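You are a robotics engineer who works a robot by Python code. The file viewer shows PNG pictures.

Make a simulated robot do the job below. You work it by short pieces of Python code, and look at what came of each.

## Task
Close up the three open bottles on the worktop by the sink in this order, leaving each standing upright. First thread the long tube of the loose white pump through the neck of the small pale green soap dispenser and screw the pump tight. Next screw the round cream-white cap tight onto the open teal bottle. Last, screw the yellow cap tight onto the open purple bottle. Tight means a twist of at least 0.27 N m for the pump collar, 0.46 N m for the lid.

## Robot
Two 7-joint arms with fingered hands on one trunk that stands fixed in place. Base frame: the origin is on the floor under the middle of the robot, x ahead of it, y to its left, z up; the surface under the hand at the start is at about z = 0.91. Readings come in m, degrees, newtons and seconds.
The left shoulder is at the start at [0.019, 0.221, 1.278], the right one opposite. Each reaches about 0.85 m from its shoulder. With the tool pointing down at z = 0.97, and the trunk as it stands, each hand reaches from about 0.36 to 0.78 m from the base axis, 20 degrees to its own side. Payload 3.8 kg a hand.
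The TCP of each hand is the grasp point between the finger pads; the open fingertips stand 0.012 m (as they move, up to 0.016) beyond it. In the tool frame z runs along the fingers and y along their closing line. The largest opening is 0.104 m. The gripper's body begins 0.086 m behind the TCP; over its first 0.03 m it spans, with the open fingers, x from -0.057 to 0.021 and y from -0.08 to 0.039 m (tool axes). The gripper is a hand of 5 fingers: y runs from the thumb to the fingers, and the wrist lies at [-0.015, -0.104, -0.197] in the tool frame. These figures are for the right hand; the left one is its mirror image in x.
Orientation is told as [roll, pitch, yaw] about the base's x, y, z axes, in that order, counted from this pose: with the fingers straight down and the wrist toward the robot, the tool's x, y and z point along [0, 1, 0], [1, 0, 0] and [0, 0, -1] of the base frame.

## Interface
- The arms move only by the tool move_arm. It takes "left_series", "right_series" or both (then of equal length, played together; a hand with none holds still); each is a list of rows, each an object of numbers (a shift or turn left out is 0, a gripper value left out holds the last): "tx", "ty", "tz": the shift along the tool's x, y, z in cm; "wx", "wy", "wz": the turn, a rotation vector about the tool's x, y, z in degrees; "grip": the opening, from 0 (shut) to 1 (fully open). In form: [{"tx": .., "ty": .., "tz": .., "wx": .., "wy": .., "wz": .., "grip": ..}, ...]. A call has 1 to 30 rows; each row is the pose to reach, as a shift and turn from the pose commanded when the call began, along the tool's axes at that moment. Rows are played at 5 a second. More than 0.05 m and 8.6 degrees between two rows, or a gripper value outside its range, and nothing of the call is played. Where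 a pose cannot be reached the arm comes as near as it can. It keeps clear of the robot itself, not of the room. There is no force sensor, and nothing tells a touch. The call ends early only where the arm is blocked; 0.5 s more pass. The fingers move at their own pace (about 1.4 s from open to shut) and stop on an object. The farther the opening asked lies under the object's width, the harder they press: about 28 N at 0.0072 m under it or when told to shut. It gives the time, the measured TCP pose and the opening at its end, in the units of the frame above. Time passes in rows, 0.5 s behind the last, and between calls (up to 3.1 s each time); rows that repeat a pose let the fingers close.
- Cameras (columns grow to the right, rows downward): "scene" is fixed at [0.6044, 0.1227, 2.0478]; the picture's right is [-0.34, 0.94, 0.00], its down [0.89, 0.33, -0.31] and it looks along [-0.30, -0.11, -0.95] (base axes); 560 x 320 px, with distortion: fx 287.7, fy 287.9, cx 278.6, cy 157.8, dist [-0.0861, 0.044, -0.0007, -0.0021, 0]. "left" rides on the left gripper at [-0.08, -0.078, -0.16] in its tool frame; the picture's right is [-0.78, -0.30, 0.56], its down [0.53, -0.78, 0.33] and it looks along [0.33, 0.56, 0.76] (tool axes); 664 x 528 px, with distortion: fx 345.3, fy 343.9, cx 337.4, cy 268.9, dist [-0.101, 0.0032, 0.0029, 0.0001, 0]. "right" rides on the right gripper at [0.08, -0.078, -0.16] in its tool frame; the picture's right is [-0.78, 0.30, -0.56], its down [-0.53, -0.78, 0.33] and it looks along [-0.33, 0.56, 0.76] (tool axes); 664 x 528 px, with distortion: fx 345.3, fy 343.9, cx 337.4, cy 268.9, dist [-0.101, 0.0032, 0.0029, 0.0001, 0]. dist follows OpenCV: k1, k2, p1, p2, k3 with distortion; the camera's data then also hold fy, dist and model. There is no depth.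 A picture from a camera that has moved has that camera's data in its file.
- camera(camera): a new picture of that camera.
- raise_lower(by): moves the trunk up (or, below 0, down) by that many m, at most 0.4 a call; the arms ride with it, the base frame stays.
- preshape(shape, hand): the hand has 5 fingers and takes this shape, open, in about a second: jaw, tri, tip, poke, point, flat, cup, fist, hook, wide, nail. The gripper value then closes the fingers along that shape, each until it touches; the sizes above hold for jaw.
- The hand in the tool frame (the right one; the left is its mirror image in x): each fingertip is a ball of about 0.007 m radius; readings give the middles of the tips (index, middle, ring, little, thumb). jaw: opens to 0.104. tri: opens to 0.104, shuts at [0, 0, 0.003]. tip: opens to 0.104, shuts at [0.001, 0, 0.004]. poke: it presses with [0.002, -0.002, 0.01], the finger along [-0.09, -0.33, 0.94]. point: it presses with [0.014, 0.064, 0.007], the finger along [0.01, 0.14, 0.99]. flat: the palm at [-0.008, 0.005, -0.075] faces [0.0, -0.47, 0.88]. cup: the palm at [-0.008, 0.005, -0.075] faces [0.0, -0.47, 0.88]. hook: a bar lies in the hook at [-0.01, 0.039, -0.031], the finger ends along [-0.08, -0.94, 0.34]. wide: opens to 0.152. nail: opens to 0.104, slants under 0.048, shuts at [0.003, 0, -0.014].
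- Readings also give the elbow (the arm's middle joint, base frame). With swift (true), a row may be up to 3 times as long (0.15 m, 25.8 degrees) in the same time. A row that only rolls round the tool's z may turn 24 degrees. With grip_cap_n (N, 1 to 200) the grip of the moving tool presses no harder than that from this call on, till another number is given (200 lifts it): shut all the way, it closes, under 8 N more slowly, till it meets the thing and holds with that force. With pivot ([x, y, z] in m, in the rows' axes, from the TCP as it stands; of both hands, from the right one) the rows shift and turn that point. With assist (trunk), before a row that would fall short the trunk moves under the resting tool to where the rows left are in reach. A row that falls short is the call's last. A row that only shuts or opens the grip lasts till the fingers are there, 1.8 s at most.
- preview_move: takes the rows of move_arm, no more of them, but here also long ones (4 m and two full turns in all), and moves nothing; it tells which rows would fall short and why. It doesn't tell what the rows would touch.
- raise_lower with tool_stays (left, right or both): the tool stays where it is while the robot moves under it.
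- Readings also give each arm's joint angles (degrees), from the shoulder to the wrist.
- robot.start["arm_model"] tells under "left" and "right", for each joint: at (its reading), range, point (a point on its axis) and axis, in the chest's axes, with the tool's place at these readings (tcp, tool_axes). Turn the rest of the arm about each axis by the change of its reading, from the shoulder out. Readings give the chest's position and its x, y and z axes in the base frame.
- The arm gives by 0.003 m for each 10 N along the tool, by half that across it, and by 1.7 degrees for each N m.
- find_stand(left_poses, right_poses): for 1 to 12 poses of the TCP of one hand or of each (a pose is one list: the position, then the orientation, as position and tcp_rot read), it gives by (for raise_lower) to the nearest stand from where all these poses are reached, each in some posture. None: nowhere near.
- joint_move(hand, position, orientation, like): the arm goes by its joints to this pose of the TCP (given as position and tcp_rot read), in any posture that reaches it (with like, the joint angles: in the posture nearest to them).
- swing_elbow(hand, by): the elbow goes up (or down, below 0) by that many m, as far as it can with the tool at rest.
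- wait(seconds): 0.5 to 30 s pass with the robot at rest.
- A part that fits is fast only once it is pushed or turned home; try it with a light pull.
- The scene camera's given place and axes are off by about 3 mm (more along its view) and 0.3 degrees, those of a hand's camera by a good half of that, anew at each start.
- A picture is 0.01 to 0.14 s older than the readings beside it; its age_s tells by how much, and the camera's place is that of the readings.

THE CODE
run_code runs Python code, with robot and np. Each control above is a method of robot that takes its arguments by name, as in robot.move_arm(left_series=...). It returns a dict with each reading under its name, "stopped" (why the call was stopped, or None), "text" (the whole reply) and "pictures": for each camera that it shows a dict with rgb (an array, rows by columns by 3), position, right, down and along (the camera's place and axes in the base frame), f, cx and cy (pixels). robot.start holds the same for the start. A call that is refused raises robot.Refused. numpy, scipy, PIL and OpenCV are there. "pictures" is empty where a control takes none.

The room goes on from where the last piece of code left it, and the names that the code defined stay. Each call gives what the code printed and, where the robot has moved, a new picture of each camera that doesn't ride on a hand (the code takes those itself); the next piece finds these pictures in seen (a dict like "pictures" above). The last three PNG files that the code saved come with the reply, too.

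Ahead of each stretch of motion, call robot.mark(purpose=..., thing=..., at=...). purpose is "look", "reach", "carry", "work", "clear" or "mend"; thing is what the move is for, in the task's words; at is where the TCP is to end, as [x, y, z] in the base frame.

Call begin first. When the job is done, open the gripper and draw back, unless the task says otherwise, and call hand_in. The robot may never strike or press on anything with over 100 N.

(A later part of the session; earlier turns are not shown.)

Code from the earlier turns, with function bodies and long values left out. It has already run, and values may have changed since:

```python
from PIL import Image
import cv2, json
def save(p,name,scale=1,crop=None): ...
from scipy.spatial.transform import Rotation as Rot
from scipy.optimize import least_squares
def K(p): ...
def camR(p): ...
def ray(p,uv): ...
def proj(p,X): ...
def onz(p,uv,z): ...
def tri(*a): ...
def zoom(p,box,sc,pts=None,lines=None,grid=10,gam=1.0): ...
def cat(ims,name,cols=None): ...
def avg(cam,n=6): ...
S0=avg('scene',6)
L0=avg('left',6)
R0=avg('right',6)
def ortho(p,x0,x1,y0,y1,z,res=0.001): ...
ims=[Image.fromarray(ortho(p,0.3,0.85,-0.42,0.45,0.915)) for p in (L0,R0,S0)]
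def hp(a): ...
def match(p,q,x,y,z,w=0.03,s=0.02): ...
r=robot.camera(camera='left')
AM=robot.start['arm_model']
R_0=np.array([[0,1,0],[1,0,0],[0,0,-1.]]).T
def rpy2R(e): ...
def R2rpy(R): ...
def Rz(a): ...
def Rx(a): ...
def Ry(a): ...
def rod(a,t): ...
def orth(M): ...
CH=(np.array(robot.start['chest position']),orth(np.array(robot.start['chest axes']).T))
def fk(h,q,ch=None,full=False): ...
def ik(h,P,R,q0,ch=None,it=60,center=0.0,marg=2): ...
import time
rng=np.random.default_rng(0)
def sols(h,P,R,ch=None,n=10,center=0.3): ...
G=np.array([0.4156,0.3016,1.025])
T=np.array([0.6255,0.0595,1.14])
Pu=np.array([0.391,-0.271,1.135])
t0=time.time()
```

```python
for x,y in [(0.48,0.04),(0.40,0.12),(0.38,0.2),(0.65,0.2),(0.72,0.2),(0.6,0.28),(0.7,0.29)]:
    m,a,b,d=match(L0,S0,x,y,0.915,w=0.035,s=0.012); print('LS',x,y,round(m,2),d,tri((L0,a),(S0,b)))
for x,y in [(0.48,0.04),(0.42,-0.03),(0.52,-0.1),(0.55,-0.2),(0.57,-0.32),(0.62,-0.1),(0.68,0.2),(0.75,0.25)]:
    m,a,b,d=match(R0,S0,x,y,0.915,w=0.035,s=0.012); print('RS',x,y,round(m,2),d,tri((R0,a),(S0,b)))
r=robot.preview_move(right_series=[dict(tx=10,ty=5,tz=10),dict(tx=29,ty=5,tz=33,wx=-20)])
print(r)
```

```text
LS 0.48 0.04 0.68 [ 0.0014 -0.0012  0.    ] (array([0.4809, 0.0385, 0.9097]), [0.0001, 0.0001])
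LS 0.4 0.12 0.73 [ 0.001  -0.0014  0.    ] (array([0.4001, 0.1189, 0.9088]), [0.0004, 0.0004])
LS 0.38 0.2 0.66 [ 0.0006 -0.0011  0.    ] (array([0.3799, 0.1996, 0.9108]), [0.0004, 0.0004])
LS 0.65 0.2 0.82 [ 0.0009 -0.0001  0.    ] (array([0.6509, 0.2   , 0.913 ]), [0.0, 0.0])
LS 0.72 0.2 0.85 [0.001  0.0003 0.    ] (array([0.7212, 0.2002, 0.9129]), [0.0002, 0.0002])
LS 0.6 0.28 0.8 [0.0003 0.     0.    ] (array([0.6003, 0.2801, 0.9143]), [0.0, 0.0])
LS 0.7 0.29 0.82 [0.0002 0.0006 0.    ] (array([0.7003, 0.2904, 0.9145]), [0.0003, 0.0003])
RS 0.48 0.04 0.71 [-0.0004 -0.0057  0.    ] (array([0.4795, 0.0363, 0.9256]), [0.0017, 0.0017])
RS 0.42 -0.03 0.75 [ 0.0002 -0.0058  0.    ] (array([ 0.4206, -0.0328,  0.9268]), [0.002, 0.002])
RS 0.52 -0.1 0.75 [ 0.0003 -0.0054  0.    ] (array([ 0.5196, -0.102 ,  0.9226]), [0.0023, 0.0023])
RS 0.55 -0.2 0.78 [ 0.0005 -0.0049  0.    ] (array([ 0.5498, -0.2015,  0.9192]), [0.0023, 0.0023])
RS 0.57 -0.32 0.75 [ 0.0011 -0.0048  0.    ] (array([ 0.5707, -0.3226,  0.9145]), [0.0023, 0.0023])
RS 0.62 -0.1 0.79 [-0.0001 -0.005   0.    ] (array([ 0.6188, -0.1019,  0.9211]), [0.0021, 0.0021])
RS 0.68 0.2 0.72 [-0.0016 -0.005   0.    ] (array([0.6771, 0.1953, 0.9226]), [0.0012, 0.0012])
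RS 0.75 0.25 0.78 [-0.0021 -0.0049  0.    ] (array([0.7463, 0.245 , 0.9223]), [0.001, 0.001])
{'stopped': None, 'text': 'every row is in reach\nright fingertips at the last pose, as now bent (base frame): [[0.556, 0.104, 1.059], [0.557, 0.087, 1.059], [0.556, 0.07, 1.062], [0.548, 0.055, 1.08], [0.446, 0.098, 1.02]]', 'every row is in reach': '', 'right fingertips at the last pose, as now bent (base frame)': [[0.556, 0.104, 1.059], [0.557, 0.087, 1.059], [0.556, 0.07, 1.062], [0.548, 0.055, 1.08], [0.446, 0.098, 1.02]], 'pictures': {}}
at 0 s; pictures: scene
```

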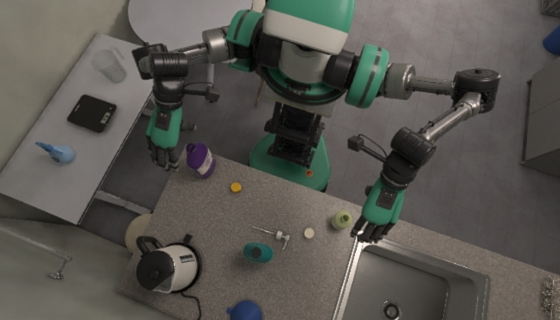

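```python
PICS={}   # name -> (cam, raw picture)
COR={'left':np.zeros(6),'right':np.zeros(6),'scene':np.zeros(6)}; H=0.912
def cor(cam,p,c=None):
    c=COR[cam] if c is None else c
    q=dict(p);Rm=camR(p); q['position']=np.array(p['position'])+Rm@c[:3]
    Rm=Rm@Rot.from_rotvec(c[3:]).as_matrix(); q['right'],q['down'],q['along']=Rm.T; return q
def V(n): return cor(*PICS[n])
PICS['S0']=('scene',S0);PICS['L0']=('left',L0);PICS['R0']=('right',R0)
ORT={};MATCH=[]
BX=(0.33,0.86,-0.42,0.37)
def getort(n):
    p=V(n);xs=np.arange(BX[1],BX[0],-.001);ys=np.arange(BX[3],BX[2],-.001)
    X,Y=np.meshgrid(xs,ys,indexing='ij');P=np.stack([X,Y,np.full_like(X,H)],-1).reshape(-1,3)
    c=(P-p['position'])@camR(p); ok=(c[:,2]>0.02)&(np.hypot(c[:,0],c[:,1])<1.45*c[:,2])
    uv=proj(p,P);hh,ww=p['rgb'].shape[:2]
    ok&=(uv[:,0]>2)&(uv[:,0]<ww-3)&(uv[:,1]>2)&(uv[:,1]<hh-3)
    uv=uv.reshape(X.shape+(2,)).astype(np.float32)
    im=cv2.remap(p['rgb'],uv[...,0],uv[...,1],cv2.INTER_CUBIC)
    b=cv2.GaussianBlur(im.astype(np.float32),(0,0),2)
    ok=ok.reshape(X.shape)&((b.max(2)-b.min(2))<0.28*b.max(2))
    g=im.astype(np.float32).mean(2)+5
    a=(cv2.GaussianBlur(g,(0,0),1.2)/cv2.GaussianBlur(g,(0,0),5)-1)
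    ok&=np.abs(a)<0.16
    ORT[n]=(a,ok,uv)
def addmatch(n1,n2,w=22,s=9,step=30,thr=0.6):
    for n in (n1,n2):
        if n not in ORT: getort(n)
    a,oa,ua=ORT[n1];b,ob,ub=ORT[n2];k=0
    for i in range(w+s,a.shape[0]-w-s,step):
        for j in range(w+s,a.shape[1]-w-s,step):
            if not(oa[i-w:i+w+1,j-w:j+w+1].all() and ob[i-w:i+w+1,j-w:j+w+1].all()): continue
            r=cv2.matchTemplate(b[i-w-s:i+w+s+1,j-w-s:j+w+s+1],a[i-w:i+w+1,j-w:j+w+1],cv2.TM_CCOEFF_NORMED)
            _,m,_,(jj,ii)=cv2.minMaxLoc(r)
            if m<thr or not(0<ii<2*s and 0<jj<2*s): continue
            di=.5*(r[ii-1,jj]-r[ii+1,jj])/(r[ii-1,jj]-2*r[ii,jj]+r[ii+1,jj]);dj=.5*(r[ii,jj-1]-r[ii,jj+1])/(r[ii,jj-1]-2*r[ii,jj]+r[ii,jj+1])
            u2=[cv2.getRectSubPix(np.ascontiguousarray(ub[...,c]),(1,1),(float(j+jj-s+dj),float(i+ii-s+di)))[0,0] for c in (0,1)]
            MATCH.append((n1,n2,ua[i,j].astype(float),np.array(u2,float)));k+=1
    return k
def norm_uv(p,uv): 
    n=cv2.undistortPointsIter(np.array([uv],float),K(p),np.array(p['dist'],float),None,None,(3,100,1e-10))[0]; return np.c_[n,np.ones(len(n))]
PC={}
def V(n):
    cam,p=PICS[n]; return cor(cam,p,COR[cam]+PC.get(n,0))
def bundle(sp=0.0004,sr=0.06):
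    global H
    groups={}
    for n1,n2,a,b in MATCH: groups.setdefault((n1,n2),[]).append((a,b))
    Gs=[(n1,n2,norm_uv(PICS[n1][1],[x[0] for x in v]),norm_uv(PICS[n2][1],[x[1] for x in v])) for (n1,n2),v in groups.items()]
    names=sorted({n for g in Gs for n in g[:2]}); hn=[n for n in names if PICS[n][0]!='scene']
    cams=['left','right','scene']; base={n:(np.array(PICS[n][1]['position']),camR(PICS[n][1])) for n in names}
    sig=np.r_[[.0017]*3,[np.radians(.17)]*3,[.0017]*3,[np.radians(.17)]*3,.003,.003,.005,[np.radians(.3)]*3,.004,np.tile([sp]*3+[np.radians(sr)]*3,len(hn))]
    def f(xx,parts=False):
        x=xx*sig; h=0.91+x[18]; po={}
        for n in names:
            k=cams.index(PICS[n][0]); c=x[6*k:6*k+6].copy()
            if n in hn: c+=x[19+6*hn.index(n):25+6*hn.index(n)]
            o,Rm=base[n]; po[n]=(o+Rm@c[:3],Rm@Rot.from_rotvec(c[3:]).as_matrix())
        out=[]
        for n1,n2,a,b in Gs:
            X=[]
            for n,v in ((n1,a),(n2,b)):
                o,Rm=po[n];d=v@Rm.T;X.append(o[:2]+d[:,:2]*((h-o[2])/d[:,2:]))
            e=(X[0]-X[1]).ravel()/0.0003
            out.append(e if parts else np.sign(e)*np.sqrt(2*np.log1p(e*e/2)))
        if parts: return out
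        return np.r_[np.concatenate(out),xx]
    s=least_squares(f,np.zeros(len(sig)))
    x=s.x*sig; sd=np.sqrt(np.diag(np.linalg.inv(s.jac.T@s.jac)))*sig
    for k,c in enumerate(cams):
        COR[c]=x[6*k:6*k+6]; print(c,np.round(COR[c][:3]*1000,1),np.round(np.degrees(COR[c][3:]),2),'sd',np.round(sd[6*k:6*k+3]*1000,1),np.round(np.degrees(sd[6*k+3:6*k+6]),2))
    for k,n in enumerate(hn): PC[n]=x[19+6*k:25+6*k]
    H=0.91+x[18]; print('H',round(H,4),round(sd[18],4),'med res mm',np.median(np.abs(np.concatenate(f(s.x,True))))*0.3)
print(addmatch('L0','S0'),addmatch('R0','S0'),addmatch('L0','R0'))
bundle()
l,r_,s_=V('L0'),V('R0'),V('S0')
print('teal neck',tri((l,(545,140.7)),(r_,(104.4,133.5)),(s_,(255.8,252.1))))
print('tube tip',tri((l,(625,236.5)),(r_,(103.5,272)),(s_,(251.5,225.7))))
print('collar',tri((l,(563.8,274.8)),(r_,(40,237.7)),(s_,(278.6,234.9))))
print('head',tri((l,(545.8,286.3)),(r_,(21.8,226)),(s_,(286.8,237.5))))
print('nozzle tip',tri((l,(531.3,264.5)),(r_,(46,211)),(s_,(282,249))))
print('cream',tri((l,(519.6,332.3)),(s_,(308.6,232.5))))
print('yellow',tri((r_,(127.8,377.2)),(s_,(235.6,186.6))))
print('green neck',tri((l,(474,410.5)),(s_,(345.2,217.3))))
print('purple neck',tri((r_,(254,456)),(s_,(190.3,147.8))))
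```

```text
102 134 43
left [-0.7  0.2  0.5] [-0.05 -0.11 -0.05] sd [1.6 1.6 1.4] [0.14 0.14 0.12]
right [0.4 0.9 0.4] [-0.13  0.06 -0.01] sd [1.6 1.5 1.5] [0.14 0.13 0.13]
scene [ 0.4  0.1 -0.3] [-0.03  0.07 -0.02] sd [2.7 2.8 4.7] [0.19 0.19 0.27]
H 0.9126 0.0035 med res mm 0.021471735090261568
teal neck (array([0.6269, 0.06  , 1.1463]), [0.0005, 0.0003, 0.0003])
tube tip (array([ 0.5477, -0.0029,  0.9331]), [0.0016, 0.0015, 0.0027])
collar (array([0.5441, 0.1038, 0.9337]), [0.0002, 0.001, 0.0011])
head (array([0.5429, 0.1358, 0.9352]), [0.001, 0.0008, 0.0007])
nozzle tip (array([0.5891, 0.1322, 0.9205]), [0.0006, 0.0006, 0.0008])
cream (array([0.4984, 0.2067, 0.9386]), [0.0004, 0.0004])
yellow (array([ 0.4279, -0.1201,  0.9331]), [0.001, 0.001])
green neck (array([0.416 , 0.3031, 1.041 ]), [0.0003, 0.0003])
purple neck (array([ 0.3896, -0.2736,  1.1347]), [0.0004, 0.0004])
at 0 s; pictures: none, as the robot has not moved
```

```python
from scipy import ndimage as ndi
from scipy.optimize import minimize
def ring(c,z,a,b,yaw,n=2,N=48):
    t=np.linspace(0,2*np.pi,N+1);x=a*np.sign(np.cos(t))*np.abs(np.cos(t))**(2/n);y=b*np.sign(np.sin(t))*np.abs(np.sin(t))**(2/n)
    return (np.c_[x,y,0*x]@Rz(yaw).T)+[c[0],c[1],z]
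def rings(x):
    cx,cy,yaw,a0,b0,a1,b1,z1,z2,zt,rn,n=x
    return [ring((cx,cy),H+.004,a0,b0,yaw,n),ring((cx,cy),z1,a1,b1,yaw,n),ring((cx,cy),z2,rn,rn,yaw,2),ring((cx,cy),zt,rn,rn,yaw,2)]
def bmask(p,kind,seed):
    a=cv2.GaussianBlur(p['rgb'].astype(np.float32),(0,0),.6);r,g,b=a[...,0],a[...,1],a[...,2]
    m={'teal':(g-r)/(g+r+10)>.13,'purple':(b-g)/(b+g+10)>.07,'green':(g-b)/(g+b+10)>.11}[kind]
    lab,_=ndi.label(m);u,v=proj(p,seed)[0]
    best=None
    k=lab[int(v)-12:int(v)+12,int(u)-12:int(u)+12];k=np.bincount(k[k>0]).argmax()
    return lab==k
XT=[0.6269,0.06,100,0.048,0.03,0.052,0.033,1.075,1.13,1.146,0.018,2.4]
XP=[0.3896,-0.2736,0,0.048,0.03,0.052,0.033,1.065,1.12,1.135,0.018,2.4]
XG=[0.416,0.3031,0,0.031,0.031,0.031,0.031,1.0,1.025,1.041,0.013,2]
def show():
    cat([zoom(l,(505,120,600,255),5,lines=rings(XT)),zoom(r_,(50,115,150,250),5,lines=rings(XT)),zoom(s_,(235,230,280,275),11,lines=rings(XT))],'a.png')
    cat([zoom(r_,(170,400,280,500),6,lines=rings(XP)),zoom(s_,(178,135,222,185),12,lines=rings(XP))],'b.png')
    cat([zoom(l,(450,375,520,445),9,lines=rings(XG)),zoom(s_,(322,202,360,238),16,lines=rings(XG))],'c.png')
show()
```

```text
at 0 s; pictures: a.png, b.png, c.png
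```

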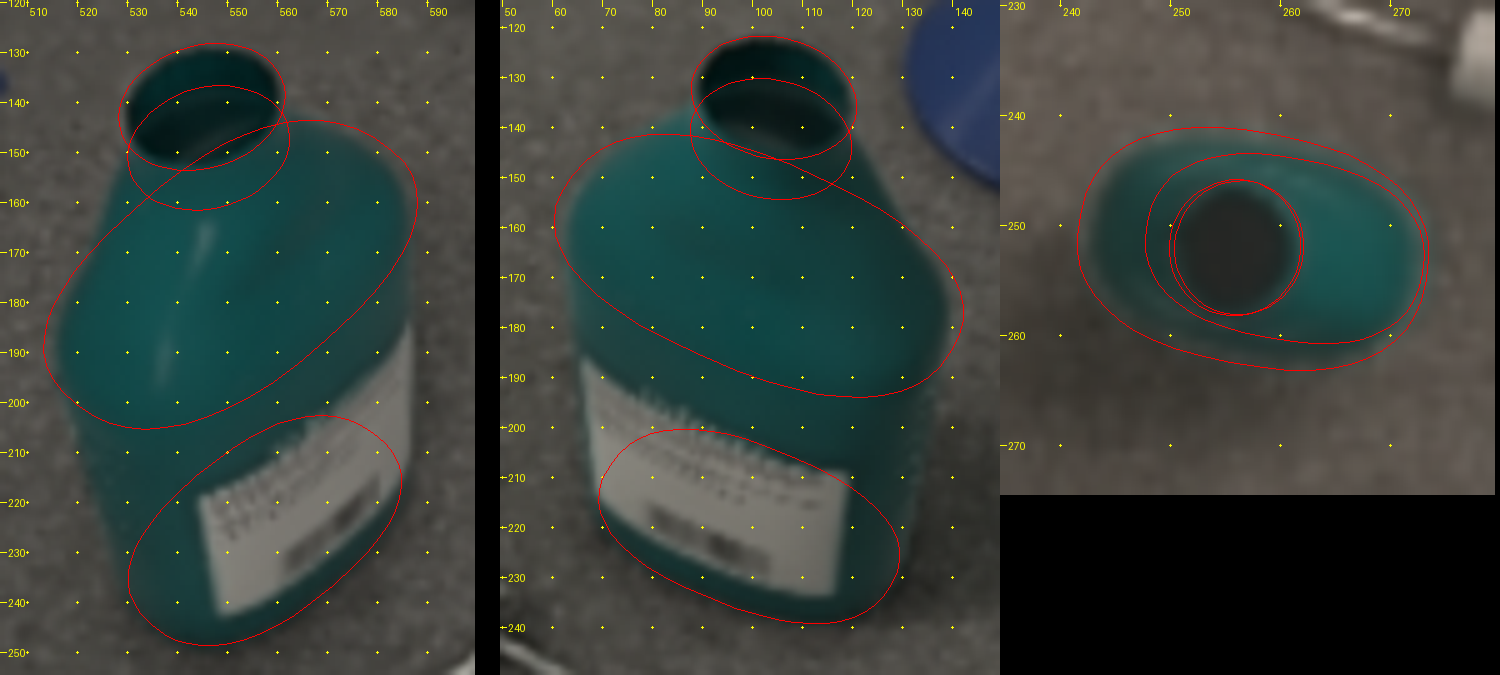

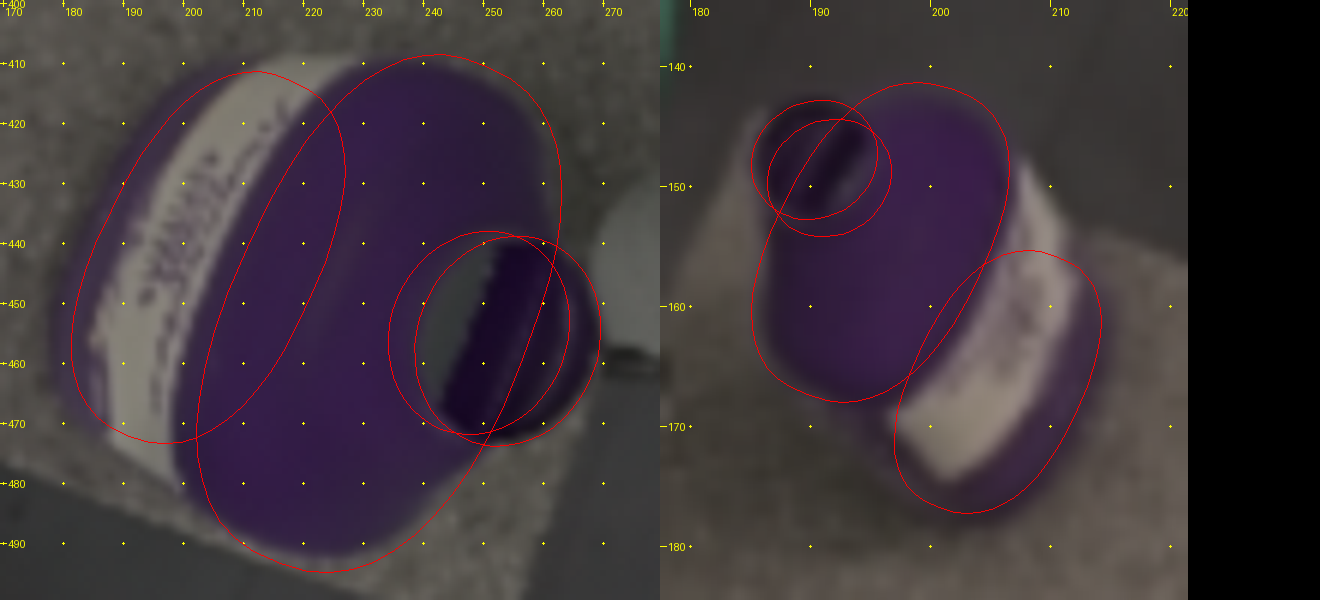

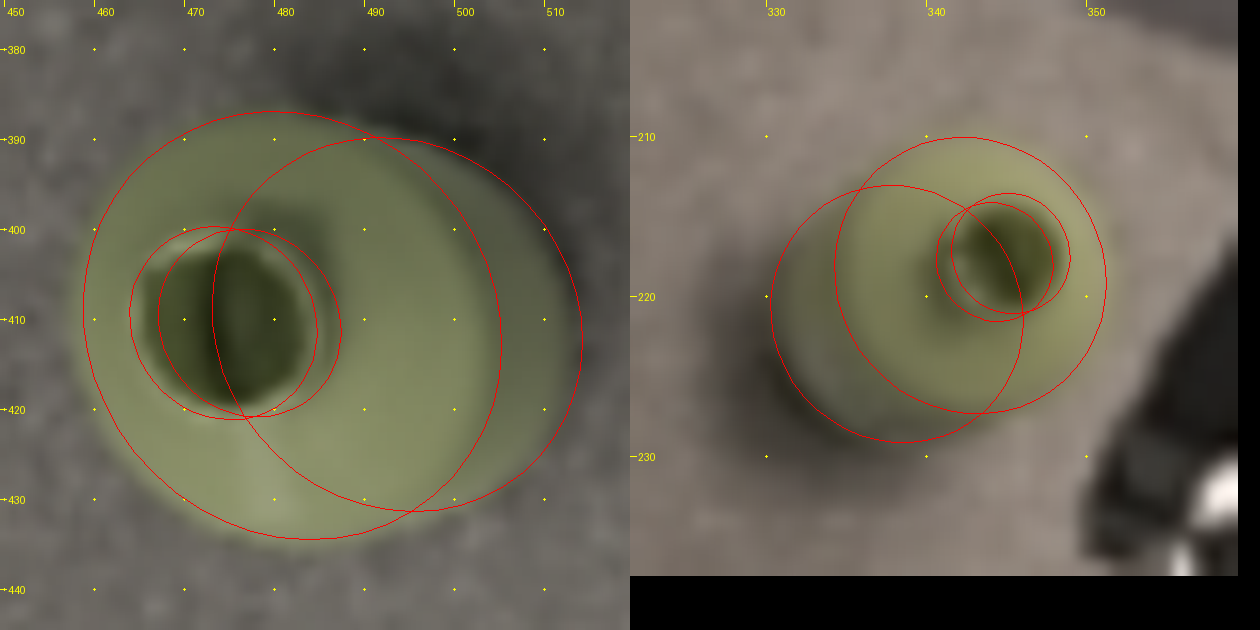

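```python
XT=[0.6269,0.06,100,0.048,0.03,0.049,0.031,1.075,1.135,1.146,0.0168,2.4]
XP=[0.3896,-0.2736,0,0.051,0.034,0.051,0.034,1.055,1.12,1.135,0.0175,2.4]
ST=dict(robot.start)
def upd(r):
    global CH
    ST.update({k:v for k,v in r.items() if k!='pictures'})
    if 'chest position' in r: CH=(np.array(r['chest position']),orth(np.array(r['chest axes']).T))
    return r
robot.mark(purpose='reach',thing='white pump',at=[0.544,0.104,0.932])
r=upd(robot.preshape(shape='tri',hand='right')); print(r['text'])
Rt=avg('right',3); save(Rt,'r.png',1.5)
```

```text
time: 0.9
left_position: [0.45, 0.2791, 1.3573]
left_tcp_rot: [0.0, 0.0, 0.0]
left_opening: 0.1034
left_shape: jaw
left_fingertips: [[-0.0057, 0.0579, 0.0029], [0.0112, 0.0582, 0.003], [0.0286, 0.0602, -0.0001], [0.0432, 0.0565, -0.0191], [0.0006, -0.0585, 0.0026]]
left_joint angles: [-12.3, 122.3, 45.8, 102.8, 107.4, -76.5, 35.3]
left_elbow: [0.0817, 0.4573, 1.443]
right_position: [0.4515, -0.1921, 1.3724]
right_tcp_rot: [0.0, 0.0, 0.0]
right_opening: 0.1021
right_shape: tri
right_fingertips: [[0.0084, 0.0572, 0.0028], [-0.0088, 0.0589, 0.0043], [-0.0246, -0.0082, -0.0501], [-0.0373, -0.0086, -0.0553], [0.0007, -0.0591, 0.0021]]
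right_joint angles: [104.2, 46.1, -53.1, 101.6, -103.6, 111.0, -132.5]
right_elbow: [0.2282, -0.4133, 1.3416]
trunk travel left (down, up): [-0.35, 0.106]
chest position: [-0.0199, -0.001, 1.2799]
chest axes: [[0.9995, 0.0, -0.0315], [0.0, 1.0, 0.0], [0.0315, 0.0, 0.9995]]
at 1 s; pictures: scene, r.png
```

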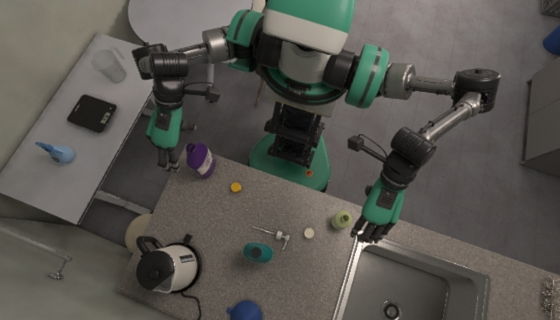

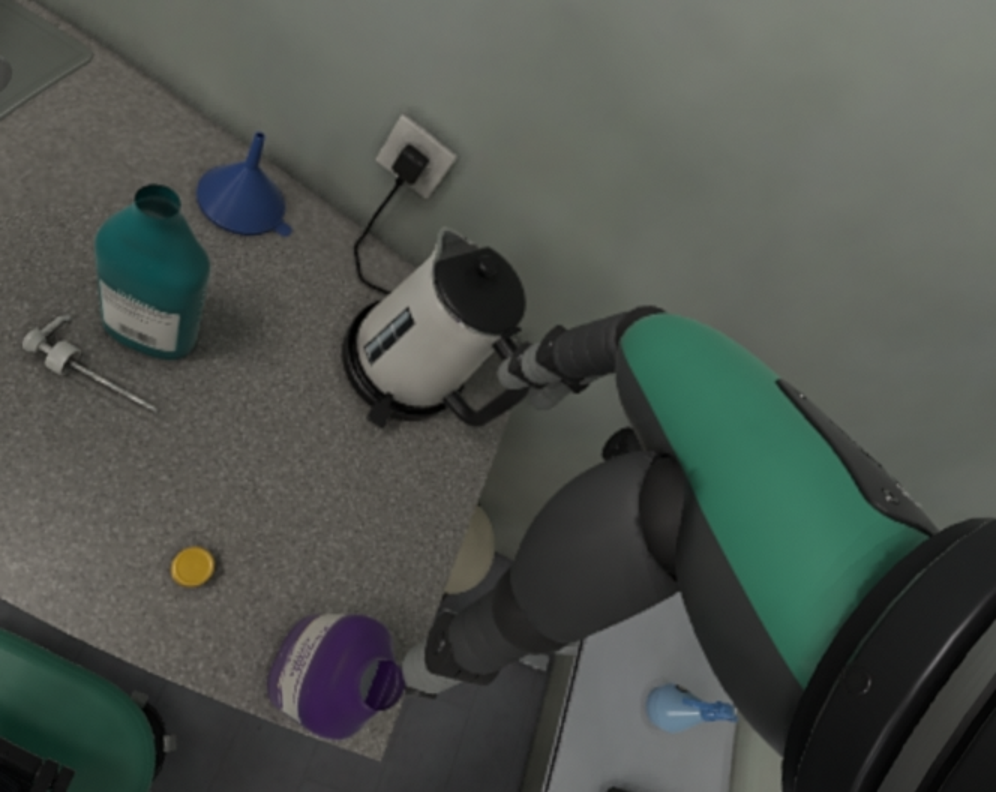

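```python
from scipy.interpolate import CubicSpline, PchipInterpolator
from scipy.spatial.transform import RotationSpline, Slerp
CMD={'left':[np.array([0.4501,0.279,1.3573]),rpy2R([0,0,0]),1.0],'right':[np.array([0.4515,-0.1922,1.3724]),rpy2R([0,0,0]),1.0]}
def ang(A,B): return np.degrees(np.linalg.norm(Rot.from_matrix(A.T@B).as_rotvec()))
def path(h,wps,n=None,vp=0.04,vr=7.5,start=None,ease=True):
    """wps: list of (P,R,grip or None) -> list of poses along a smooth curve"""
    W=[list(start or CMD[h])]
    for P,R,g in wps: W.append([np.array(W[-1][0] if P is None else P,float),W[-1][1] if R is None else R,W[-1][2] if g is None else g])
    d=[max(np.linalg.norm(b[0]-a[0])/vp,ang(a[1],b[1])/vr,0.3) for a,b in zip(W,W[1:])]
    t=np.r_[0,np.cumsum(d)]
    fp=PchipInterpolator(t,np.array([w[0] for w in W]));fr=Slerp(t,Rot.from_matrix([w[1] for w in W]))
    tt=np.linspace(0,t[-1],400);Ps=fp(tt);Rs=fr(tt)
    ds=np.maximum(np.linalg.norm(np.diff(Ps,axis=0),axis=1)/vp,np.degrees((Rs[:-1].inv()*Rs[1:]).magnitude())/vr)+1e-6
    s=np.r_[0,np.cumsum(ds)]
    if n is None: n=int(np.ceil(s[-1]+(1.5 if ease else 0)))
    w=np.ones(n)
    if ease and n>=4: w[0]=.55;w[-1]=.35;w[-2]=.7
    u=np.interp(np.cumsum(w)/w.sum()*s[-1],s,tt).clip(0,t[-1])
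    return [[fp(x),fr(x).as_matrix(),float(np.interp(x,t,[w[2] for w in W]))] for x in u]
def rows(h,poses,base=None):
    P0,R0_,_=base or CMD[h];o=[]
    for P,R,g in poses:
        t=R0_.T@(P-P0)*100;w=np.degrees(Rot.from_matrix(R0_.T@R).as_rotvec())
        o.append(dict(tx=float(t[0]),ty=float(t[1]),tz=float(t[2]),wx=float(w[0]),wy=float(w[1]),wz=float(w[2]),grip=float(np.clip(g,0,1))))
    return o
def pad(a,b):
    n=max(len(a),len(b)); return a+[a[-1]]*(n-len(a)),b+[b[-1]]*(n-len(b))
def meas(h): return np.array(ST[h+'_position']),rpy2R(ST[h+'_tcp_rot'])
def rep(h):
    P,R=meas(h);Pc,Rc,g=CMD[h]
    print(h,'pos',P,'rot',ST[h+'_tcp_rot'],'err mm',np.round((P-Pc)*1000,1),'err deg(base)',np.round(np.degrees(Rot.from_matrix(R@Rc.T).as_rotvec()),2),'open',ST[h+'_opening'],'\n   q',ST[h+'_joint angles'],'elbow',ST[h+'_elbow'])
def go(left=None,right=None,quiet=False,**kw):
    if left and right: left,right=pad(left,right)
    a={}
    if left: a['left_series']=rows('left',left)
    if right: a['right_series']=rows('right',right)
    r=upd(robot.move_arm(**a,**kw))
    if left: CMD['left']=list(left[-1])
    if right: CMD['right']=list(right[-1])
    if r['stopped']: print('STOPPED',r['stopped'],'\n',r['text'])
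    if not quiet:
        print('t',r['time'],'chest',r['chest position'])
        for h,x in (('left',left),('right',right)):
            if x: rep(h)
    return r
def prev(left=None,right=None):
    if left and right: left,right=pad(left,right)
    a={}
    if left: a['left_series']=rows('left',left)
    if right: a['right_series']=rows('right',right)
    try: print(robot.preview_move(**a)['text'])
    except robot.Refused as e: print('refused',e)
def side(h,phi,pitch=0):
    # fingers toward azimuth phi, pitched down, index finger on top
    z=np.array([np.cos(np.radians(pitch)),0,-np.sin(np.radians(pitch))]);up=np.array([-z[2],0,z[0]])
    x=up if h=='right' else -up
    return Rz(phi)@np.array([x,np.cross(z,x),z]).T
def track(h,poses,q=None,center=0.15,show=True,every=1):
    q=np.array(ST[h+'_joint angles'] if q is None else q,float);out=[]
    for k,(P,R,*_) in enumerate(poses):
        q,e=ik(h,P,R,q,it=14,center=center);_,_,pts,_=fk(h,q,None,True);out.append((q,pts,e))
        if show and (k%every==0 or k==len(poses)-1): print(k,np.round(q),'e',round(e,4),'elbow',pts[3].round(3),'wrist',pts[5].round(3))
    return out
COL=np.array([0.5441,0.1038,0.9315])
TILT=14;LEAN=10
Rg=Ry(-TILT)@Rx(-LEAN)@rpy2R([0,0,0]);print(Rg)
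pre=COL-0.075*Rg[:,2]
p1=path('right',[(COL-0.2*Rg[:,2]+[-0.01,-0.04,0],Rg,0.55),(pre,Rg,0.5)])
print(len(p1));track('right',p1,every=3)
prev(right=p1)
Rv=lambda phi: side('right',phi,LEAN)
for phi in (90,75,60,45):
    print(phi)
    prev(right=[[COL,Rg,.5],[COL+[-.03,0,.12],Rg,.5],[np.array([0.416,0.303,1.17]),Rv(phi),.5],[np.array([0.416,0.303,1.035]),Rv(phi),.5],[np.array([0.416,0.303,0.975]),side('right',phi,20),.5]])
```

```text
[[ 0.042   0.9703  0.2382]
 [ 0.9848  0.     -0.1736]
 [-0.1685  0.2419 -0.9556]]
15
0 [ 112.   47.  -64.  103.  -99.  105. -128.] e 0.0 elbow [ 0.22  -0.419  1.366] wrist [ 0.345 -0.186  1.561]
3 [ 123.   36.  -86.  107.  -99.   93. -111.] e 0.0 elbow [ 0.234 -0.371  1.413] wrist [ 0.337 -0.072  1.504]
6 [ 125.   19.  -98.  104. -105.   86.  -96.] e 0.0 elbow [ 0.261 -0.292  1.431] wrist [0.333 0.029 1.425]
9 [ 120.    3. -108.   97. -114.   82.  -85.] e 0.0 elbow [ 0.284 -0.207  1.407] wrist [0.336 0.106 1.319]
12 [ 106.   -7. -116.   84. -125.   78.  -80.] e 0.0 elbow [ 0.301 -0.162  1.337] wrist [0.363 0.134 1.207]
14 [  99.   -8. -117.   79. -130.   76.  -81.] e 0.0 elbow [ 0.305 -0.156  1.303] wrist [0.377 0.136 1.169]
every row is in reach
right fingertips at the last pose, as now bent (base frame): [[0.583, 0.125, 1.013], [0.583, 0.108, 1.015], [0.504, 0.101, 1.053], [0.502, 0.09, 1.061], [0.468, 0.117, 0.987]]
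90
right hand would fall short: row 3, 4, 5 (row 3: joint 5 at its end (1 is at the shoulder); short by 0.044 m and 16.0 degrees; another posture of the arm reaches the last pose; with assist the robot looks for a place from which the rows are in reach)
right fingertips at the last pose, as now bent (base frame): [[0.473, 0.309, 0.982], [0.474, 0.304, 0.965], [0.407, 0.248, 0.969], [0.406, 0.238, 0.959], [0.356, 0.305, 0.974]]
75
right hand would fall short: row 4, 5 (row 4: joint 2, 5 at its end (1 is at the shoulder); short by 0.114 m and 1.0 degrees; another posture of the arm reaches the last pose; with assist the robot looks for a place from which the rows are in reach)
right fingertips at the last pose, as now bent (base frame): [[0.472, 0.294, 0.982], [0.472, 0.289, 0.965], [0.393, 0.252, 0.969], [0.389, 0.243, 0.959], [0.358, 0.32, 0.974]]
60
right hand would fall short: row 4, 5 (row 4: joint 2, 5 at its end (1 is at the shoulder); short by 0.069 m and 0.0 degrees; the last pose is in reach with the trunk moved by -0.1 m; with assist the robot looks for a place from which the rows are in reach)
right fingertips at the last pose, as now bent (base frame): [[0.468, 0.279, 0.982], [0.466, 0.274, 0.965], [0.38, 0.259, 0.969], [0.374, 0.251, 0.959], [0.365, 0.334, 0.974]]
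45
right hand would fall short: row 3, 4, 5 (row 3: joint 2, 5 at its end (1 is at the shoulder); short by 0.007 m and 3.0 degrees; no clear posture reaches the last pose from here; it does with the tool turned by [-5.0, 10.0, 10.0] degrees about the base axes; with assist the robot looks for a place from which the rows are in reach)
right fingertips at the last pose, as now bent (base frame): [[0.46, 0.266, 0.982], [0.457, 0.262, 0.965], [0.37, 0.27, 0.969], [0.362, 0.263, 0.959], [0.374, 0.346, 0.974]]
at 1 s; pictures: scene
```

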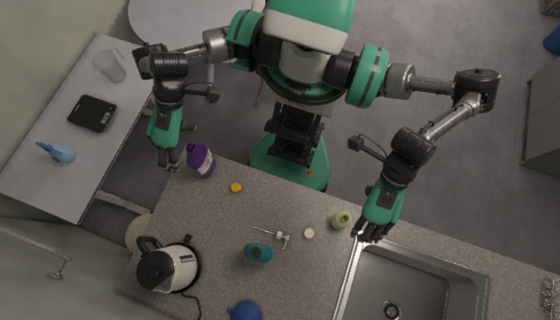

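```python
def fam(nm,h,P,R,dz=0,n=14):
    ch=(CH[0]+[0,0,dz],CH[1]); o=sols(h,np.array(P),R,ch,n=n)
    print(nm,h,dz)
    seen_=[]
    for mg,q in o:
        key=(np.sign(q[5]),np.sign(q[4]) if abs(q[4])>90 else 0,np.sign(q[6]) if abs(q[6])>100 else 0)
        if key in seen_: continue
        seen_.append(key)
        pts=fk(h,q,ch,True)[2]; print('    m',int(mg),np.round(q),'el',pts[3].round(2),'wr',pts[5].round(2))
for dz in (0,-0.1):
    fam('grasp','right',COL,Rg,dz)
    for phi in (100,80,60):
        fam(f'above {phi}','right',[0.416,0.303,1.17],Rv(phi),dz)
        fam(f'seat {phi}','right',[0.416,0.303,1.035],Rv(phi),dz)
        fam(f'hold {phi}','right',[0.416,0.303,0.975],side('right',phi,20),dz)
    fam('teal hold','right',[0.629,0.048,1.01],side('right',100,25),dz)
```

```text
grasp right 0
    m 20 [ 71.  -3. -96.  70.  19. -80.  84.] el [ 0.29 -0.18  1.17] wr [0.4  0.12 1.1 ]
    m 14 [  88.   -8. -119.   70. -139.   72.  -81.] el [ 0.3  -0.16  1.25] wr [0.4  0.12 1.1 ]
above 100 right 0
    m 27 [ 55.   4. -70.  95.  20. -29. 116.] el [ 0.26 -0.22  1.11] wr [0.35 0.09 1.19]
    m 22 [ 44.  -1. -59.  95.  25. -34.  97.] el [ 0.23 -0.19  1.07] wr [0.35 0.09 1.19]
    m 21 [ 110.   -1. -122.   95.  -24.  -33. -135.] el [ 0.3  -0.19  1.36] wr [0.35 0.09 1.19]
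    m 9 [  42.   -2.  -57.   95. -154.   35.  -87.] el [ 0.22 -0.19  1.07] wr [0.35 0.09 1.19]
    m 6 [ 106.    1. -118.   95.  158.   31.   37.] el [ 0.31 -0.2   1.34] wr [0.35 0.09 1.19]
seat 100 right 0
    m 25 [  69.    4. -103.   83.  139.   22.   18.] el [ 0.29 -0.22  1.16] wr [0.35 0.09 1.05]
    m 24 [ 37.   2. -67.  83.  18. -14.  99.] el [ 0.2  -0.2   1.05] wr [0.35 0.09 1.05]
    m 22 [  82.   -1. -118.   83.  -44.  -31. -141.] el [ 0.31 -0.19  1.22] wr [0.35 0.09 1.05]
    m 18 [  27.   -4.  -55.   83. -143.   19. -115.] el [ 0.16 -0.18  1.02] wr [0.35 0.09 1.05]
hold 100 right 0
    m 23 [ 37.   0. -69.  78.  18. -18.  92.] el [ 0.2  -0.2   1.05] wr [0.35 0.1  1.03]
    m 14 [  27.   -5.  -56.   78. -149.   22. -115.] el [ 0.16 -0.17  1.02] wr [0.35 0.1  1.03]
above 80 right 0
    m 13 [ 32. -10. -60. 100. -15. -48. 118.] el [ 0.17 -0.15  1.04] wr [0.28 0.13 1.19]
    m 12 [ 115.  -11. -121.  100.    5.  -57. -147.] el [ 0.29 -0.14  1.38] wr [0.28 0.13 1.19]
seat 80 right 0
    m 18 [ 32.  -2. -72.  88. 145.  35. -33.] el [ 0.17 -0.18  1.03] wr [0.28 0.13 1.05]
    m 13 [  85.   -9. -123.   87.  -17.  -59. -153.] el [ 0.3  -0.15  1.23] wr [0.28 0.13 1.05]
    m 11 [ 14. -11. -54.  88. -29. -25. 116.] el [ 0.09 -0.14  1.01] wr [0.28 0.13 1.05]
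hold 80 right 0
    m 12 [ 16. -10. -57.  82. -28. -30. 114.] el [ 0.11 -0.14  1.01] wr [0.28 0.13 1.03]
above 60 right 0
    m 5 [ 32. -18. -68.  94. -41. -67. 137.] el [ 0.16 -0.11  1.05] wr [0.23 0.18 1.19]
    m 4 [ 29. -19. -67.  94. 138.  65. -45.] el [ 0.15 -0.1   1.05] wr [0.23 0.18 1.19]
    m 2 [ 112.  -20. -116.   94.   22.  -79. -154.] el [ 0.27 -0.1   1.36] wr [0.23 0.18 1.19]
    m 2 [ 112.  -20. -116.   94. -158.   79.   26.] el [ 0.27 -0.1   1.36] wr [0.23 0.18 1.19]
seat 60 right 0
    m 6 [ 15. -17. -64.  82. -63. -48. 150.] el [ 0.09 -0.11  1.02] wr [0.23 0.18 1.05]
    m 4 [  78.  -18. -119.   82.   -6.  -80. -161.] el [ 0.28 -0.11  1.2 ] wr [0.23 0.18 1.05]
hold 60 right 0
    m 6 [ 16. -17. -65.  76. -57. -51. 145.] el [ 0.1  -0.11  1.02] wr [0.23 0.19 1.03]
    m 2 [  75.  -21. -122.   76.    0.  -76. -167.] el [ 0.27 -0.1   1.19] wr [0.23 0.19 1.03]
teal hold right 0
    m 31 [ 47.   8. -31.  55.  85. -46.   9.] el [ 0.24 -0.25  1.09] wr [ 0.56 -0.15  1.08]
    m 30 [  84.   19. -117.   55.   25.   25.  140.] el [ 0.3  -0.29  1.23] wr [ 0.56 -0.15  1.08]
grasp right -0.1
    m 19 [ 60.  -4. -68.  79.   2. -92.  62.] el [ 0.27 -0.18  1.04] wr [0.4  0.12 1.1 ]
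    m 18 [ 101.   -5. -114.   79. -129.   76.  -85.] el [ 0.31 -0.17  1.21] wr [0.4  0.12 1.1 ]
    m 4 [  38.  -19.  -43.   79.  150.   87. -141.] el [ 0.2  -0.11  0.97] wr [0.4  0.12 1.1 ]
above 100 right -0.1
    m 22 [ 127.   -1. -120.   98.  -15.  -26. -129.] el [ 0.27 -0.19  1.34] wr [0.35 0.09 1.19]
    m 21 [ 59.  -1. -59.  98.  30. -42. 107.] el [ 0.27 -0.19  1.03] wr [0.35 0.09 1.19]
    m 14 [  65.    2.  -64.   98. -150.   39.  -65.] el [ 0.29 -0.21  1.06] wr [0.35 0.09 1.19]
seat 100 right -0.1
    m 27 [ 50.   4. -70.  93.  17. -26. 114.] el [ 0.25 -0.22  0.99] wr [0.35 0.09 1.05]
    m 22 [ 40.  -0. -60.  93.  24. -29.  94.] el [ 0.21 -0.19  0.96] wr [0.35 0.09 1.05]
    m 10 [  35.   -4.  -55.   93. -153.   32.  -95.] el [ 0.19 -0.18  0.95] wr [0.35 0.09 1.05]
hold 100 right -0.1
    m 27 [ 54.   5. -77.  90.  17. -29. 114.] el [ 0.25 -0.22  1.  ] wr [0.35 0.1  1.03]
    m 21 [ 37.  -2. -60.  90.  23. -34.  85.] el [ 0.2  -0.19  0.95] wr [0.35 0.1  1.03]
    m 16 [ 105.   -7. -128.   90.  -21.  -32. -143.] el [ 0.3  -0.16  1.22] wr [0.35 0.1  1.03]
    m 7 [  37.   -2.  -60.   90. -156.   34.  -96.] el [ 0.2  -0.19  0.95] wr [0.35 0.1  1.03]
    m 2 [  99.   -3. -122.   90.  162.   30.   25.] el [ 0.31 -0.18  1.2 ] wr [0.35 0.1  1.03]
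above 80 right -0.1
    m 14 [ 134.   -8. -117.  102.   19.  -48. -146.] el [ 0.24 -0.15  1.36] wr [0.28 0.13 1.19]
    m 13 [ 52. -10. -61. 103.  -3. -62. 125.] el [ 0.25 -0.15  1.01] wr [0.28 0.13 1.19]
    m 2 [ 123.   -4. -111.  103. -162.   52.   21.] el [ 0.27 -0.18  1.32] wr [0.28 0.13 1.19]
seat 80 right -0.1
    m 13 [ 27.  -9. -60.  98. -19. -43. 118.] el [ 0.16 -0.15  0.93] wr [0.28 0.13 1.05]
    m 12 [ 108.  -11. -122.   98.   -0.  -59. -149.] el [ 0.3  -0.14  1.24] wr [0.28 0.13 1.05]
    m 2 [ 41.  -3. -70.  98. 162.  47. -44.] el [ 0.21 -0.18  0.96] wr [0.28 0.13 1.05]
hold 80 right -0.1
    m 15 [ 28.  -8. -63.  94. -17. -47. 114.] el [ 0.16 -0.16  0.93] wr [0.28 0.13 1.03]
    m 8 [ 106.  -15. -126.   94.    6.  -55. -155.] el [ 0.29 -0.13  1.23] wr [0.28 0.13 1.03]
    m 2 [ 17. -15. -54.  94. 162.  44. -82.] el [ 0.11 -0.12  0.92] wr [0.28 0.13 1.03]
above 60 right -0.1
    m 7 [ 111.  -12.  -99.   97. -157.   81.    8.] el [ 0.28 -0.13  1.27] wr [0.23 0.18 1.19]
    m 5 [ 131.  -18. -110.   97.   38.  -72. -156.] el [ 0.23 -0.11  1.34] wr [0.23 0.18 1.19]
    m 3 [ 52. -20. -67.  97. -24. -81. 137.] el [ 0.23 -0.1   1.02] wr [0.23 0.18 1.19]
seat 60 right -0.1
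    m 6 [ 29. -16. -69.  92. 136.  63. -39.] el [ 0.15 -0.11  0.94] wr [0.23 0.18 1.05]
    m 5 [ 26. -17. -67.  92. -46. -61. 138.] el [ 0.14 -0.11  0.94] wr [0.23 0.18 1.05]
    m 2 [ 103.  -20. -117.   92.   15.  -81. -156.] el [ 0.28 -0.1   1.22] wr [0.23 0.18 1.05]
hold 60 right -0.1
    m 6 [ 25. -17. -68.  88. -42. -64. 133.] el [ 0.14 -0.11  0.93] wr [0.23 0.19 1.03]
    m 4 [ 22. -18. -66.  88. 136.  62. -49.] el [ 0.12 -0.11  0.93] wr [0.23 0.19 1.03]
    m 2 [  96.  -21. -118.   88.   17.  -78. -165.] el [ 0.28 -0.09  1.18] wr [0.23 0.19 1.03]
teal hold right -0.1
    m 46 [ 63.  23. -58.  66. 103. -37.  27.] el [ 0.27 -0.31  1.06] wr [ 0.56 -0.15  1.08]
    m 20 [ 102.   22. -127.   66.   33.   23.  146.] el [ 0.3  -0.31  1.21] wr [ 0.56 -0.15  1.08]
    m 19 [  59.   20.  -49.   66.  -86.   41. -152.] el [ 0.27 -0.3   1.04] wr [ 0.56 -0.15  1.08]
    m 13 [ 105.   19. -133.   66. -135.  -25.  -41.] el [ 0.3  -0.3   1.22] wr [ 0.56 -0.15  1.08]
at 1 s; pictures: none, as the robot has not moved
```

```python
q0=np.array(ST['right_joint angles'])
for back,off in ((0.25,[0,-0.08,0]),(0.2,[0,-0.04,0]),(0.12,[0,0,0])):
    Pm=COL-back*Rg[:,2]+off
    q1,e=ik('right',Pm,Rg,[80,0,-90,90,30,-85,85],center=0.3)
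    print(Pm,q1.round(),e)
    for s in np.linspace(0,1,11):
        q=q0+(q1-q0)*s;P,R,pts,_=fk('right',q,None,True)
        print('  ',round(s,1),P.round(3),'dev',np.linalg.norm(np.cross(P-CMD['right'][0],(Pm-CMD['right'][0])/np.linalg.norm(Pm-CMD['right'][0]))).round(2),'cam',(P+R@[.08,-.078,-.16]).round(2),'el',pts[3].round(2),'wr',pts[5].round(2))
```

```text
[0.4845 0.0672 1.1704] [ 114.    8. -101.  100.   60.  -89.   90.] 2.4355325520931555e-16
   0.0 [ 0.452 -0.193  1.373] dev 0.0 cam [ 0.37 -0.11  1.53] el [ 0.23 -0.42  1.34] wr [ 0.35 -0.21  1.57]
   0.1 [ 0.438 -0.061  1.377] dev 0.09 cam [ 0.38 -0.07  1.56] el [ 0.24 -0.4   1.35] wr [ 0.36 -0.17  1.55]
   0.2 [0.397 0.048 1.411] dev 0.19 cam [ 0.4  -0.05  1.58] el [ 0.25 -0.38  1.35] wr [ 0.37 -0.13  1.54]
   0.3 [0.365 0.119 1.465] dev 0.28 cam [ 0.43 -0.03  1.57] el [ 0.26 -0.37  1.36] wr [ 0.37 -0.1   1.52]
   0.4 [0.369 0.159 1.516] dev 0.34 cam [ 0.46 -0.01  1.52] el [ 0.27 -0.35  1.36] wr [ 0.37 -0.06  1.5 ]
   0.5 [0.411 0.179 1.535] dev 0.36 cam [0.46 0.01 1.44] el [ 0.28 -0.33  1.37] wr [ 0.37 -0.03  1.47]
   0.6 [0.468 0.188 1.506] dev 0.34 cam [0.42 0.05 1.38] el [ 0.28 -0.31  1.37] wr [ 0.36 -0.    1.45]
   0.7 [0.515 0.185 1.435] dev 0.28 cam [0.37 0.09 1.34] el [ 0.29 -0.29  1.37] wr [0.36 0.03 1.42]
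   0.8 [0.535 0.165 1.339] dev 0.2 cam [0.34 0.13 1.33] el [ 0.29 -0.27  1.38] wr [0.35 0.05 1.39]
   0.9 [0.523 0.126 1.244] dev 0.1 cam [0.35 0.16 1.32] el [ 0.29 -0.26  1.38] wr [0.34 0.07 1.37]
   1.0 [0.485 0.067 1.17 ] dev 0.0 cam [0.37 0.17 1.29] el [ 0.29 -0.24  1.39] wr [0.34 0.09 1.34]
[0.4965 0.0985 1.1226] [ 104.    2. -100.   92.   51.  -90.   90.] 2.710778467218436e-16
   0.0 [ 0.452 -0.193  1.373] dev 0.0 cam [ 0.37 -0.11  1.53] el [ 0.23 -0.42  1.34] wr [ 0.35 -0.21  1.57]
   0.1 [ 0.444 -0.059  1.372] dev 0.09 cam [ 0.39 -0.07  1.56] el [ 0.25 -0.4   1.34] wr [ 0.37 -0.17  1.55]
   0.2 [0.41  0.051 1.402] dev 0.19 cam [ 0.41 -0.04  1.57] el [ 0.26 -0.38  1.35] wr [ 0.38 -0.13  1.53]
   0.3 [0.387 0.125 1.452] dev 0.28 cam [ 0.45 -0.03  1.55] el [ 0.27 -0.36  1.35] wr [ 0.39 -0.09  1.5 ]
   0.4 [0.398 0.167 1.497] dev 0.34 cam [ 0.48 -0.01  1.49] el [ 0.28 -0.34  1.35] wr [ 0.39 -0.06  1.48]
   0.5 [0.442 0.19  1.509] dev 0.35 cam [0.48 0.02 1.41] el [ 0.29 -0.32  1.35] wr [ 0.39 -0.02  1.45]
   0.6 [0.5   0.2   1.473] dev 0.33 cam [0.45 0.06 1.34] el [ 0.3  -0.29  1.34] wr [0.39 0.01 1.42]
   0.7 [0.544 0.199 1.396] dev 0.28 cam [0.4  0.11 1.3 ] el [ 0.3  -0.27  1.34] wr [0.38 0.04 1.39]
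   0.8 [0.558 0.184 1.296] dev 0.2 cam [0.37 0.16 1.29] el [ 0.31 -0.25  1.34] wr [0.37 0.07 1.35]
   0.9 [0.54  0.15  1.198] dev 0.1 cam [0.37 0.19 1.27] el [ 0.31 -0.23  1.34] wr [0.36 0.1  1.32]
   1.0 [0.496 0.099 1.123] dev 0.0 cam [0.39 0.21 1.24] el [ 0.31 -0.21  1.34] wr [0.35 0.12 1.29]
[0.5155 0.1246 1.0462] [ 85.  -3. -94.  82.  32. -91.  84.] 3.1372873708698374e-16
   0.0 [ 0.452 -0.193  1.373] dev 0.0 cam [ 0.37 -0.11  1.53] el [ 0.23 -0.42  1.34] wr [ 0.35 -0.21  1.57]
   0.1 [ 0.457 -0.062  1.364] dev 0.09 cam [ 0.4  -0.07  1.55] el [ 0.25 -0.4   1.34] wr [ 0.38 -0.17  1.54]
   0.2 [0.438 0.048 1.385] dev 0.18 cam [ 0.44 -0.05  1.56] el [ 0.27 -0.37  1.33] wr [ 0.4  -0.13  1.51]
   0.3 [0.429 0.123 1.428] dev 0.27 cam [ 0.49 -0.03  1.53] el [ 0.28 -0.35  1.32] wr [ 0.42 -0.1   1.48]
   0.4 [0.451 0.165 1.464] dev 0.32 cam [ 0.52 -0.02  1.46] el [ 0.29 -0.33  1.31] wr [ 0.43 -0.06  1.44]
   0.5 [0.502 0.183 1.467] dev 0.34 cam [0.53 0.02 1.37] el [ 0.3 -0.3  1.3] wr [ 0.43 -0.02  1.4 ]
   0.6 [0.56  0.189 1.423] dev 0.32 cam [0.5  0.06 1.29] el [ 0.31 -0.28  1.29] wr [0.43 0.02 1.36]
   0.7 [0.6   0.188 1.338] dev 0.27 cam [0.45 0.12 1.24] el [ 0.31 -0.25  1.28] wr [0.42 0.05 1.32]
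   0.8 [0.606 0.178 1.232] dev 0.2 cam [0.41 0.17 1.22] el [ 0.31 -0.23  1.26] wr [0.41 0.09 1.28]
   0.9 [0.575 0.157 1.128] dev 0.1 cam [0.4  0.21 1.2 ] el [ 0.31 -0.2   1.25] wr [0.39 0.12 1.25]
   1.0 [0.516 0.125 1.046] dev 0.0 cam [0.41 0.23 1.17] el [ 0.31 -0.18  1.24] wr [0.37 0.14 1.21]
at 1 s; pictures: none, as the robot has not moved
```

```python
def pv(h,poses):
    try:
        t=robot.preview_move(**{h+'_series':rows(h,poses)})['text']; return t.split('\n')[0][:230]
    except robot.Refused as e: return 'refused '+str(e)
Gxy=np.array([0.416,0.303,0])
for lean in (0,10,20):
  Rg_=Ry(-TILT)@Rx(-lean)@rpy2R([0,0,0])
  for phi in (90,100,110,120,130):
    seq=[[pre,Rg_,.5],[COL,Rg_,.5],[COL+[-.03,0,.08],Rg_,.5],[Gxy+[0,0,1.17],side('right',phi,lean),.5],[Gxy+[0,0,1.035],side('right',phi,lean),.5],[Gxy+[0,0,.975],side('right',phi,20),.5]]
    print(lean,phi,pv('right',seq))
```

```text
0 90 right hand would fall short: row 4, 5, 6 (row 4: joint 5 at its end (1 is at the shoulder); short by 0.097 m and 33.0 degrees; another posture of the arm reaches the last pose; with assist the robot looks for a place from which th
0 100 every row is in reach
0 110 every row is in reach
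0 120 every row is in reach
0 130 every row is in reach
10 90 right hand would fall short: row 4, 5, 6 (row 4: joint 5 at its end (1 is at the shoulder); short by 0.054 m and 18.0 degrees; another posture of the arm reaches the last pose; with assist the robot looks for a place from which th
10 100 every row is in reach
10 110 every row is in reach
10 120 every row is in reach
10 130 right hand would fall short: row 5, 6 (row 5: joint 7 at its end (1 is at the shoulder); short by 0.027 m and 0.0 degrees; another posture of the arm reaches the last pose; with assist the robot looks for a place from which the ro
20 90 right hand would fall short: row 4, 5, 6 (row 4: joint 5 at its end (1 is at the shoulder); short by 0.009 m and 3.0 degrees; another posture of the arm reaches the last pose; with assist the robot looks for a place from which the
20 100 every row is in reach
20 110 every row is in reach
20 120 every row is in reach
20 130 right hand would fall short: row 6 (row 6: joint 7 at its end (1 is at the shoulder); short by 0.046 m and 0.0 degrees; another posture of the arm reaches the last pose; with assist the robot looks for a place from which the rows
at 1 s; pictures: scene
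```

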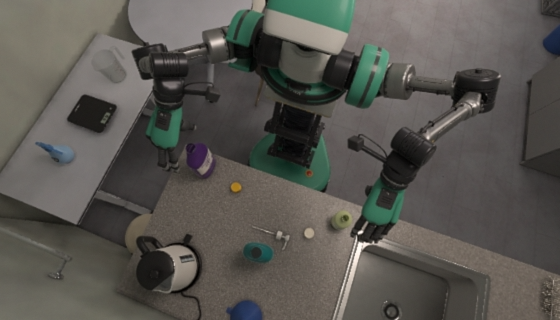

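```python
robot.mark(purpose='reach',thing='white pump',at=list(map(float,COL)))
r=go(right=p1); print(r['right_fingertips'], list(r['pictures']))
def snap(tag,cams=('left','right','scene'),n=4):
    for c in cams:
        PICS[c[0].upper()+tag]=(c,avg(c,n))
snap('1')
save(V('R1'),'r.png',1.5);save(V('L1'),'l.png',1.5)
```

```text
t 4.4 chest [-0.0199, -0.0009, 1.2795]
right pos [0.5234 0.1182 1.0039] rot [-9.9, -13.9, 0.1] err mm [-2.8  1.4  0.7] err deg(base) [0.1  0.1  0.12] open 0.0508 
   q [83.3, -2.5, -99.0, 79.0, -148.7, 85.9, -92.8] elbow [0.3057, -0.1792, 1.2284]
[[0.0086, 0.0332, 0.0038], [-0.0092, 0.0334, 0.0037], [-0.0251, -0.0073, -0.0546], [-0.0358, -0.0079, -0.0614], [-0.0007, -0.0335, 0.003]] []
at 4 s; pictures: scene, r.png, l.png
```

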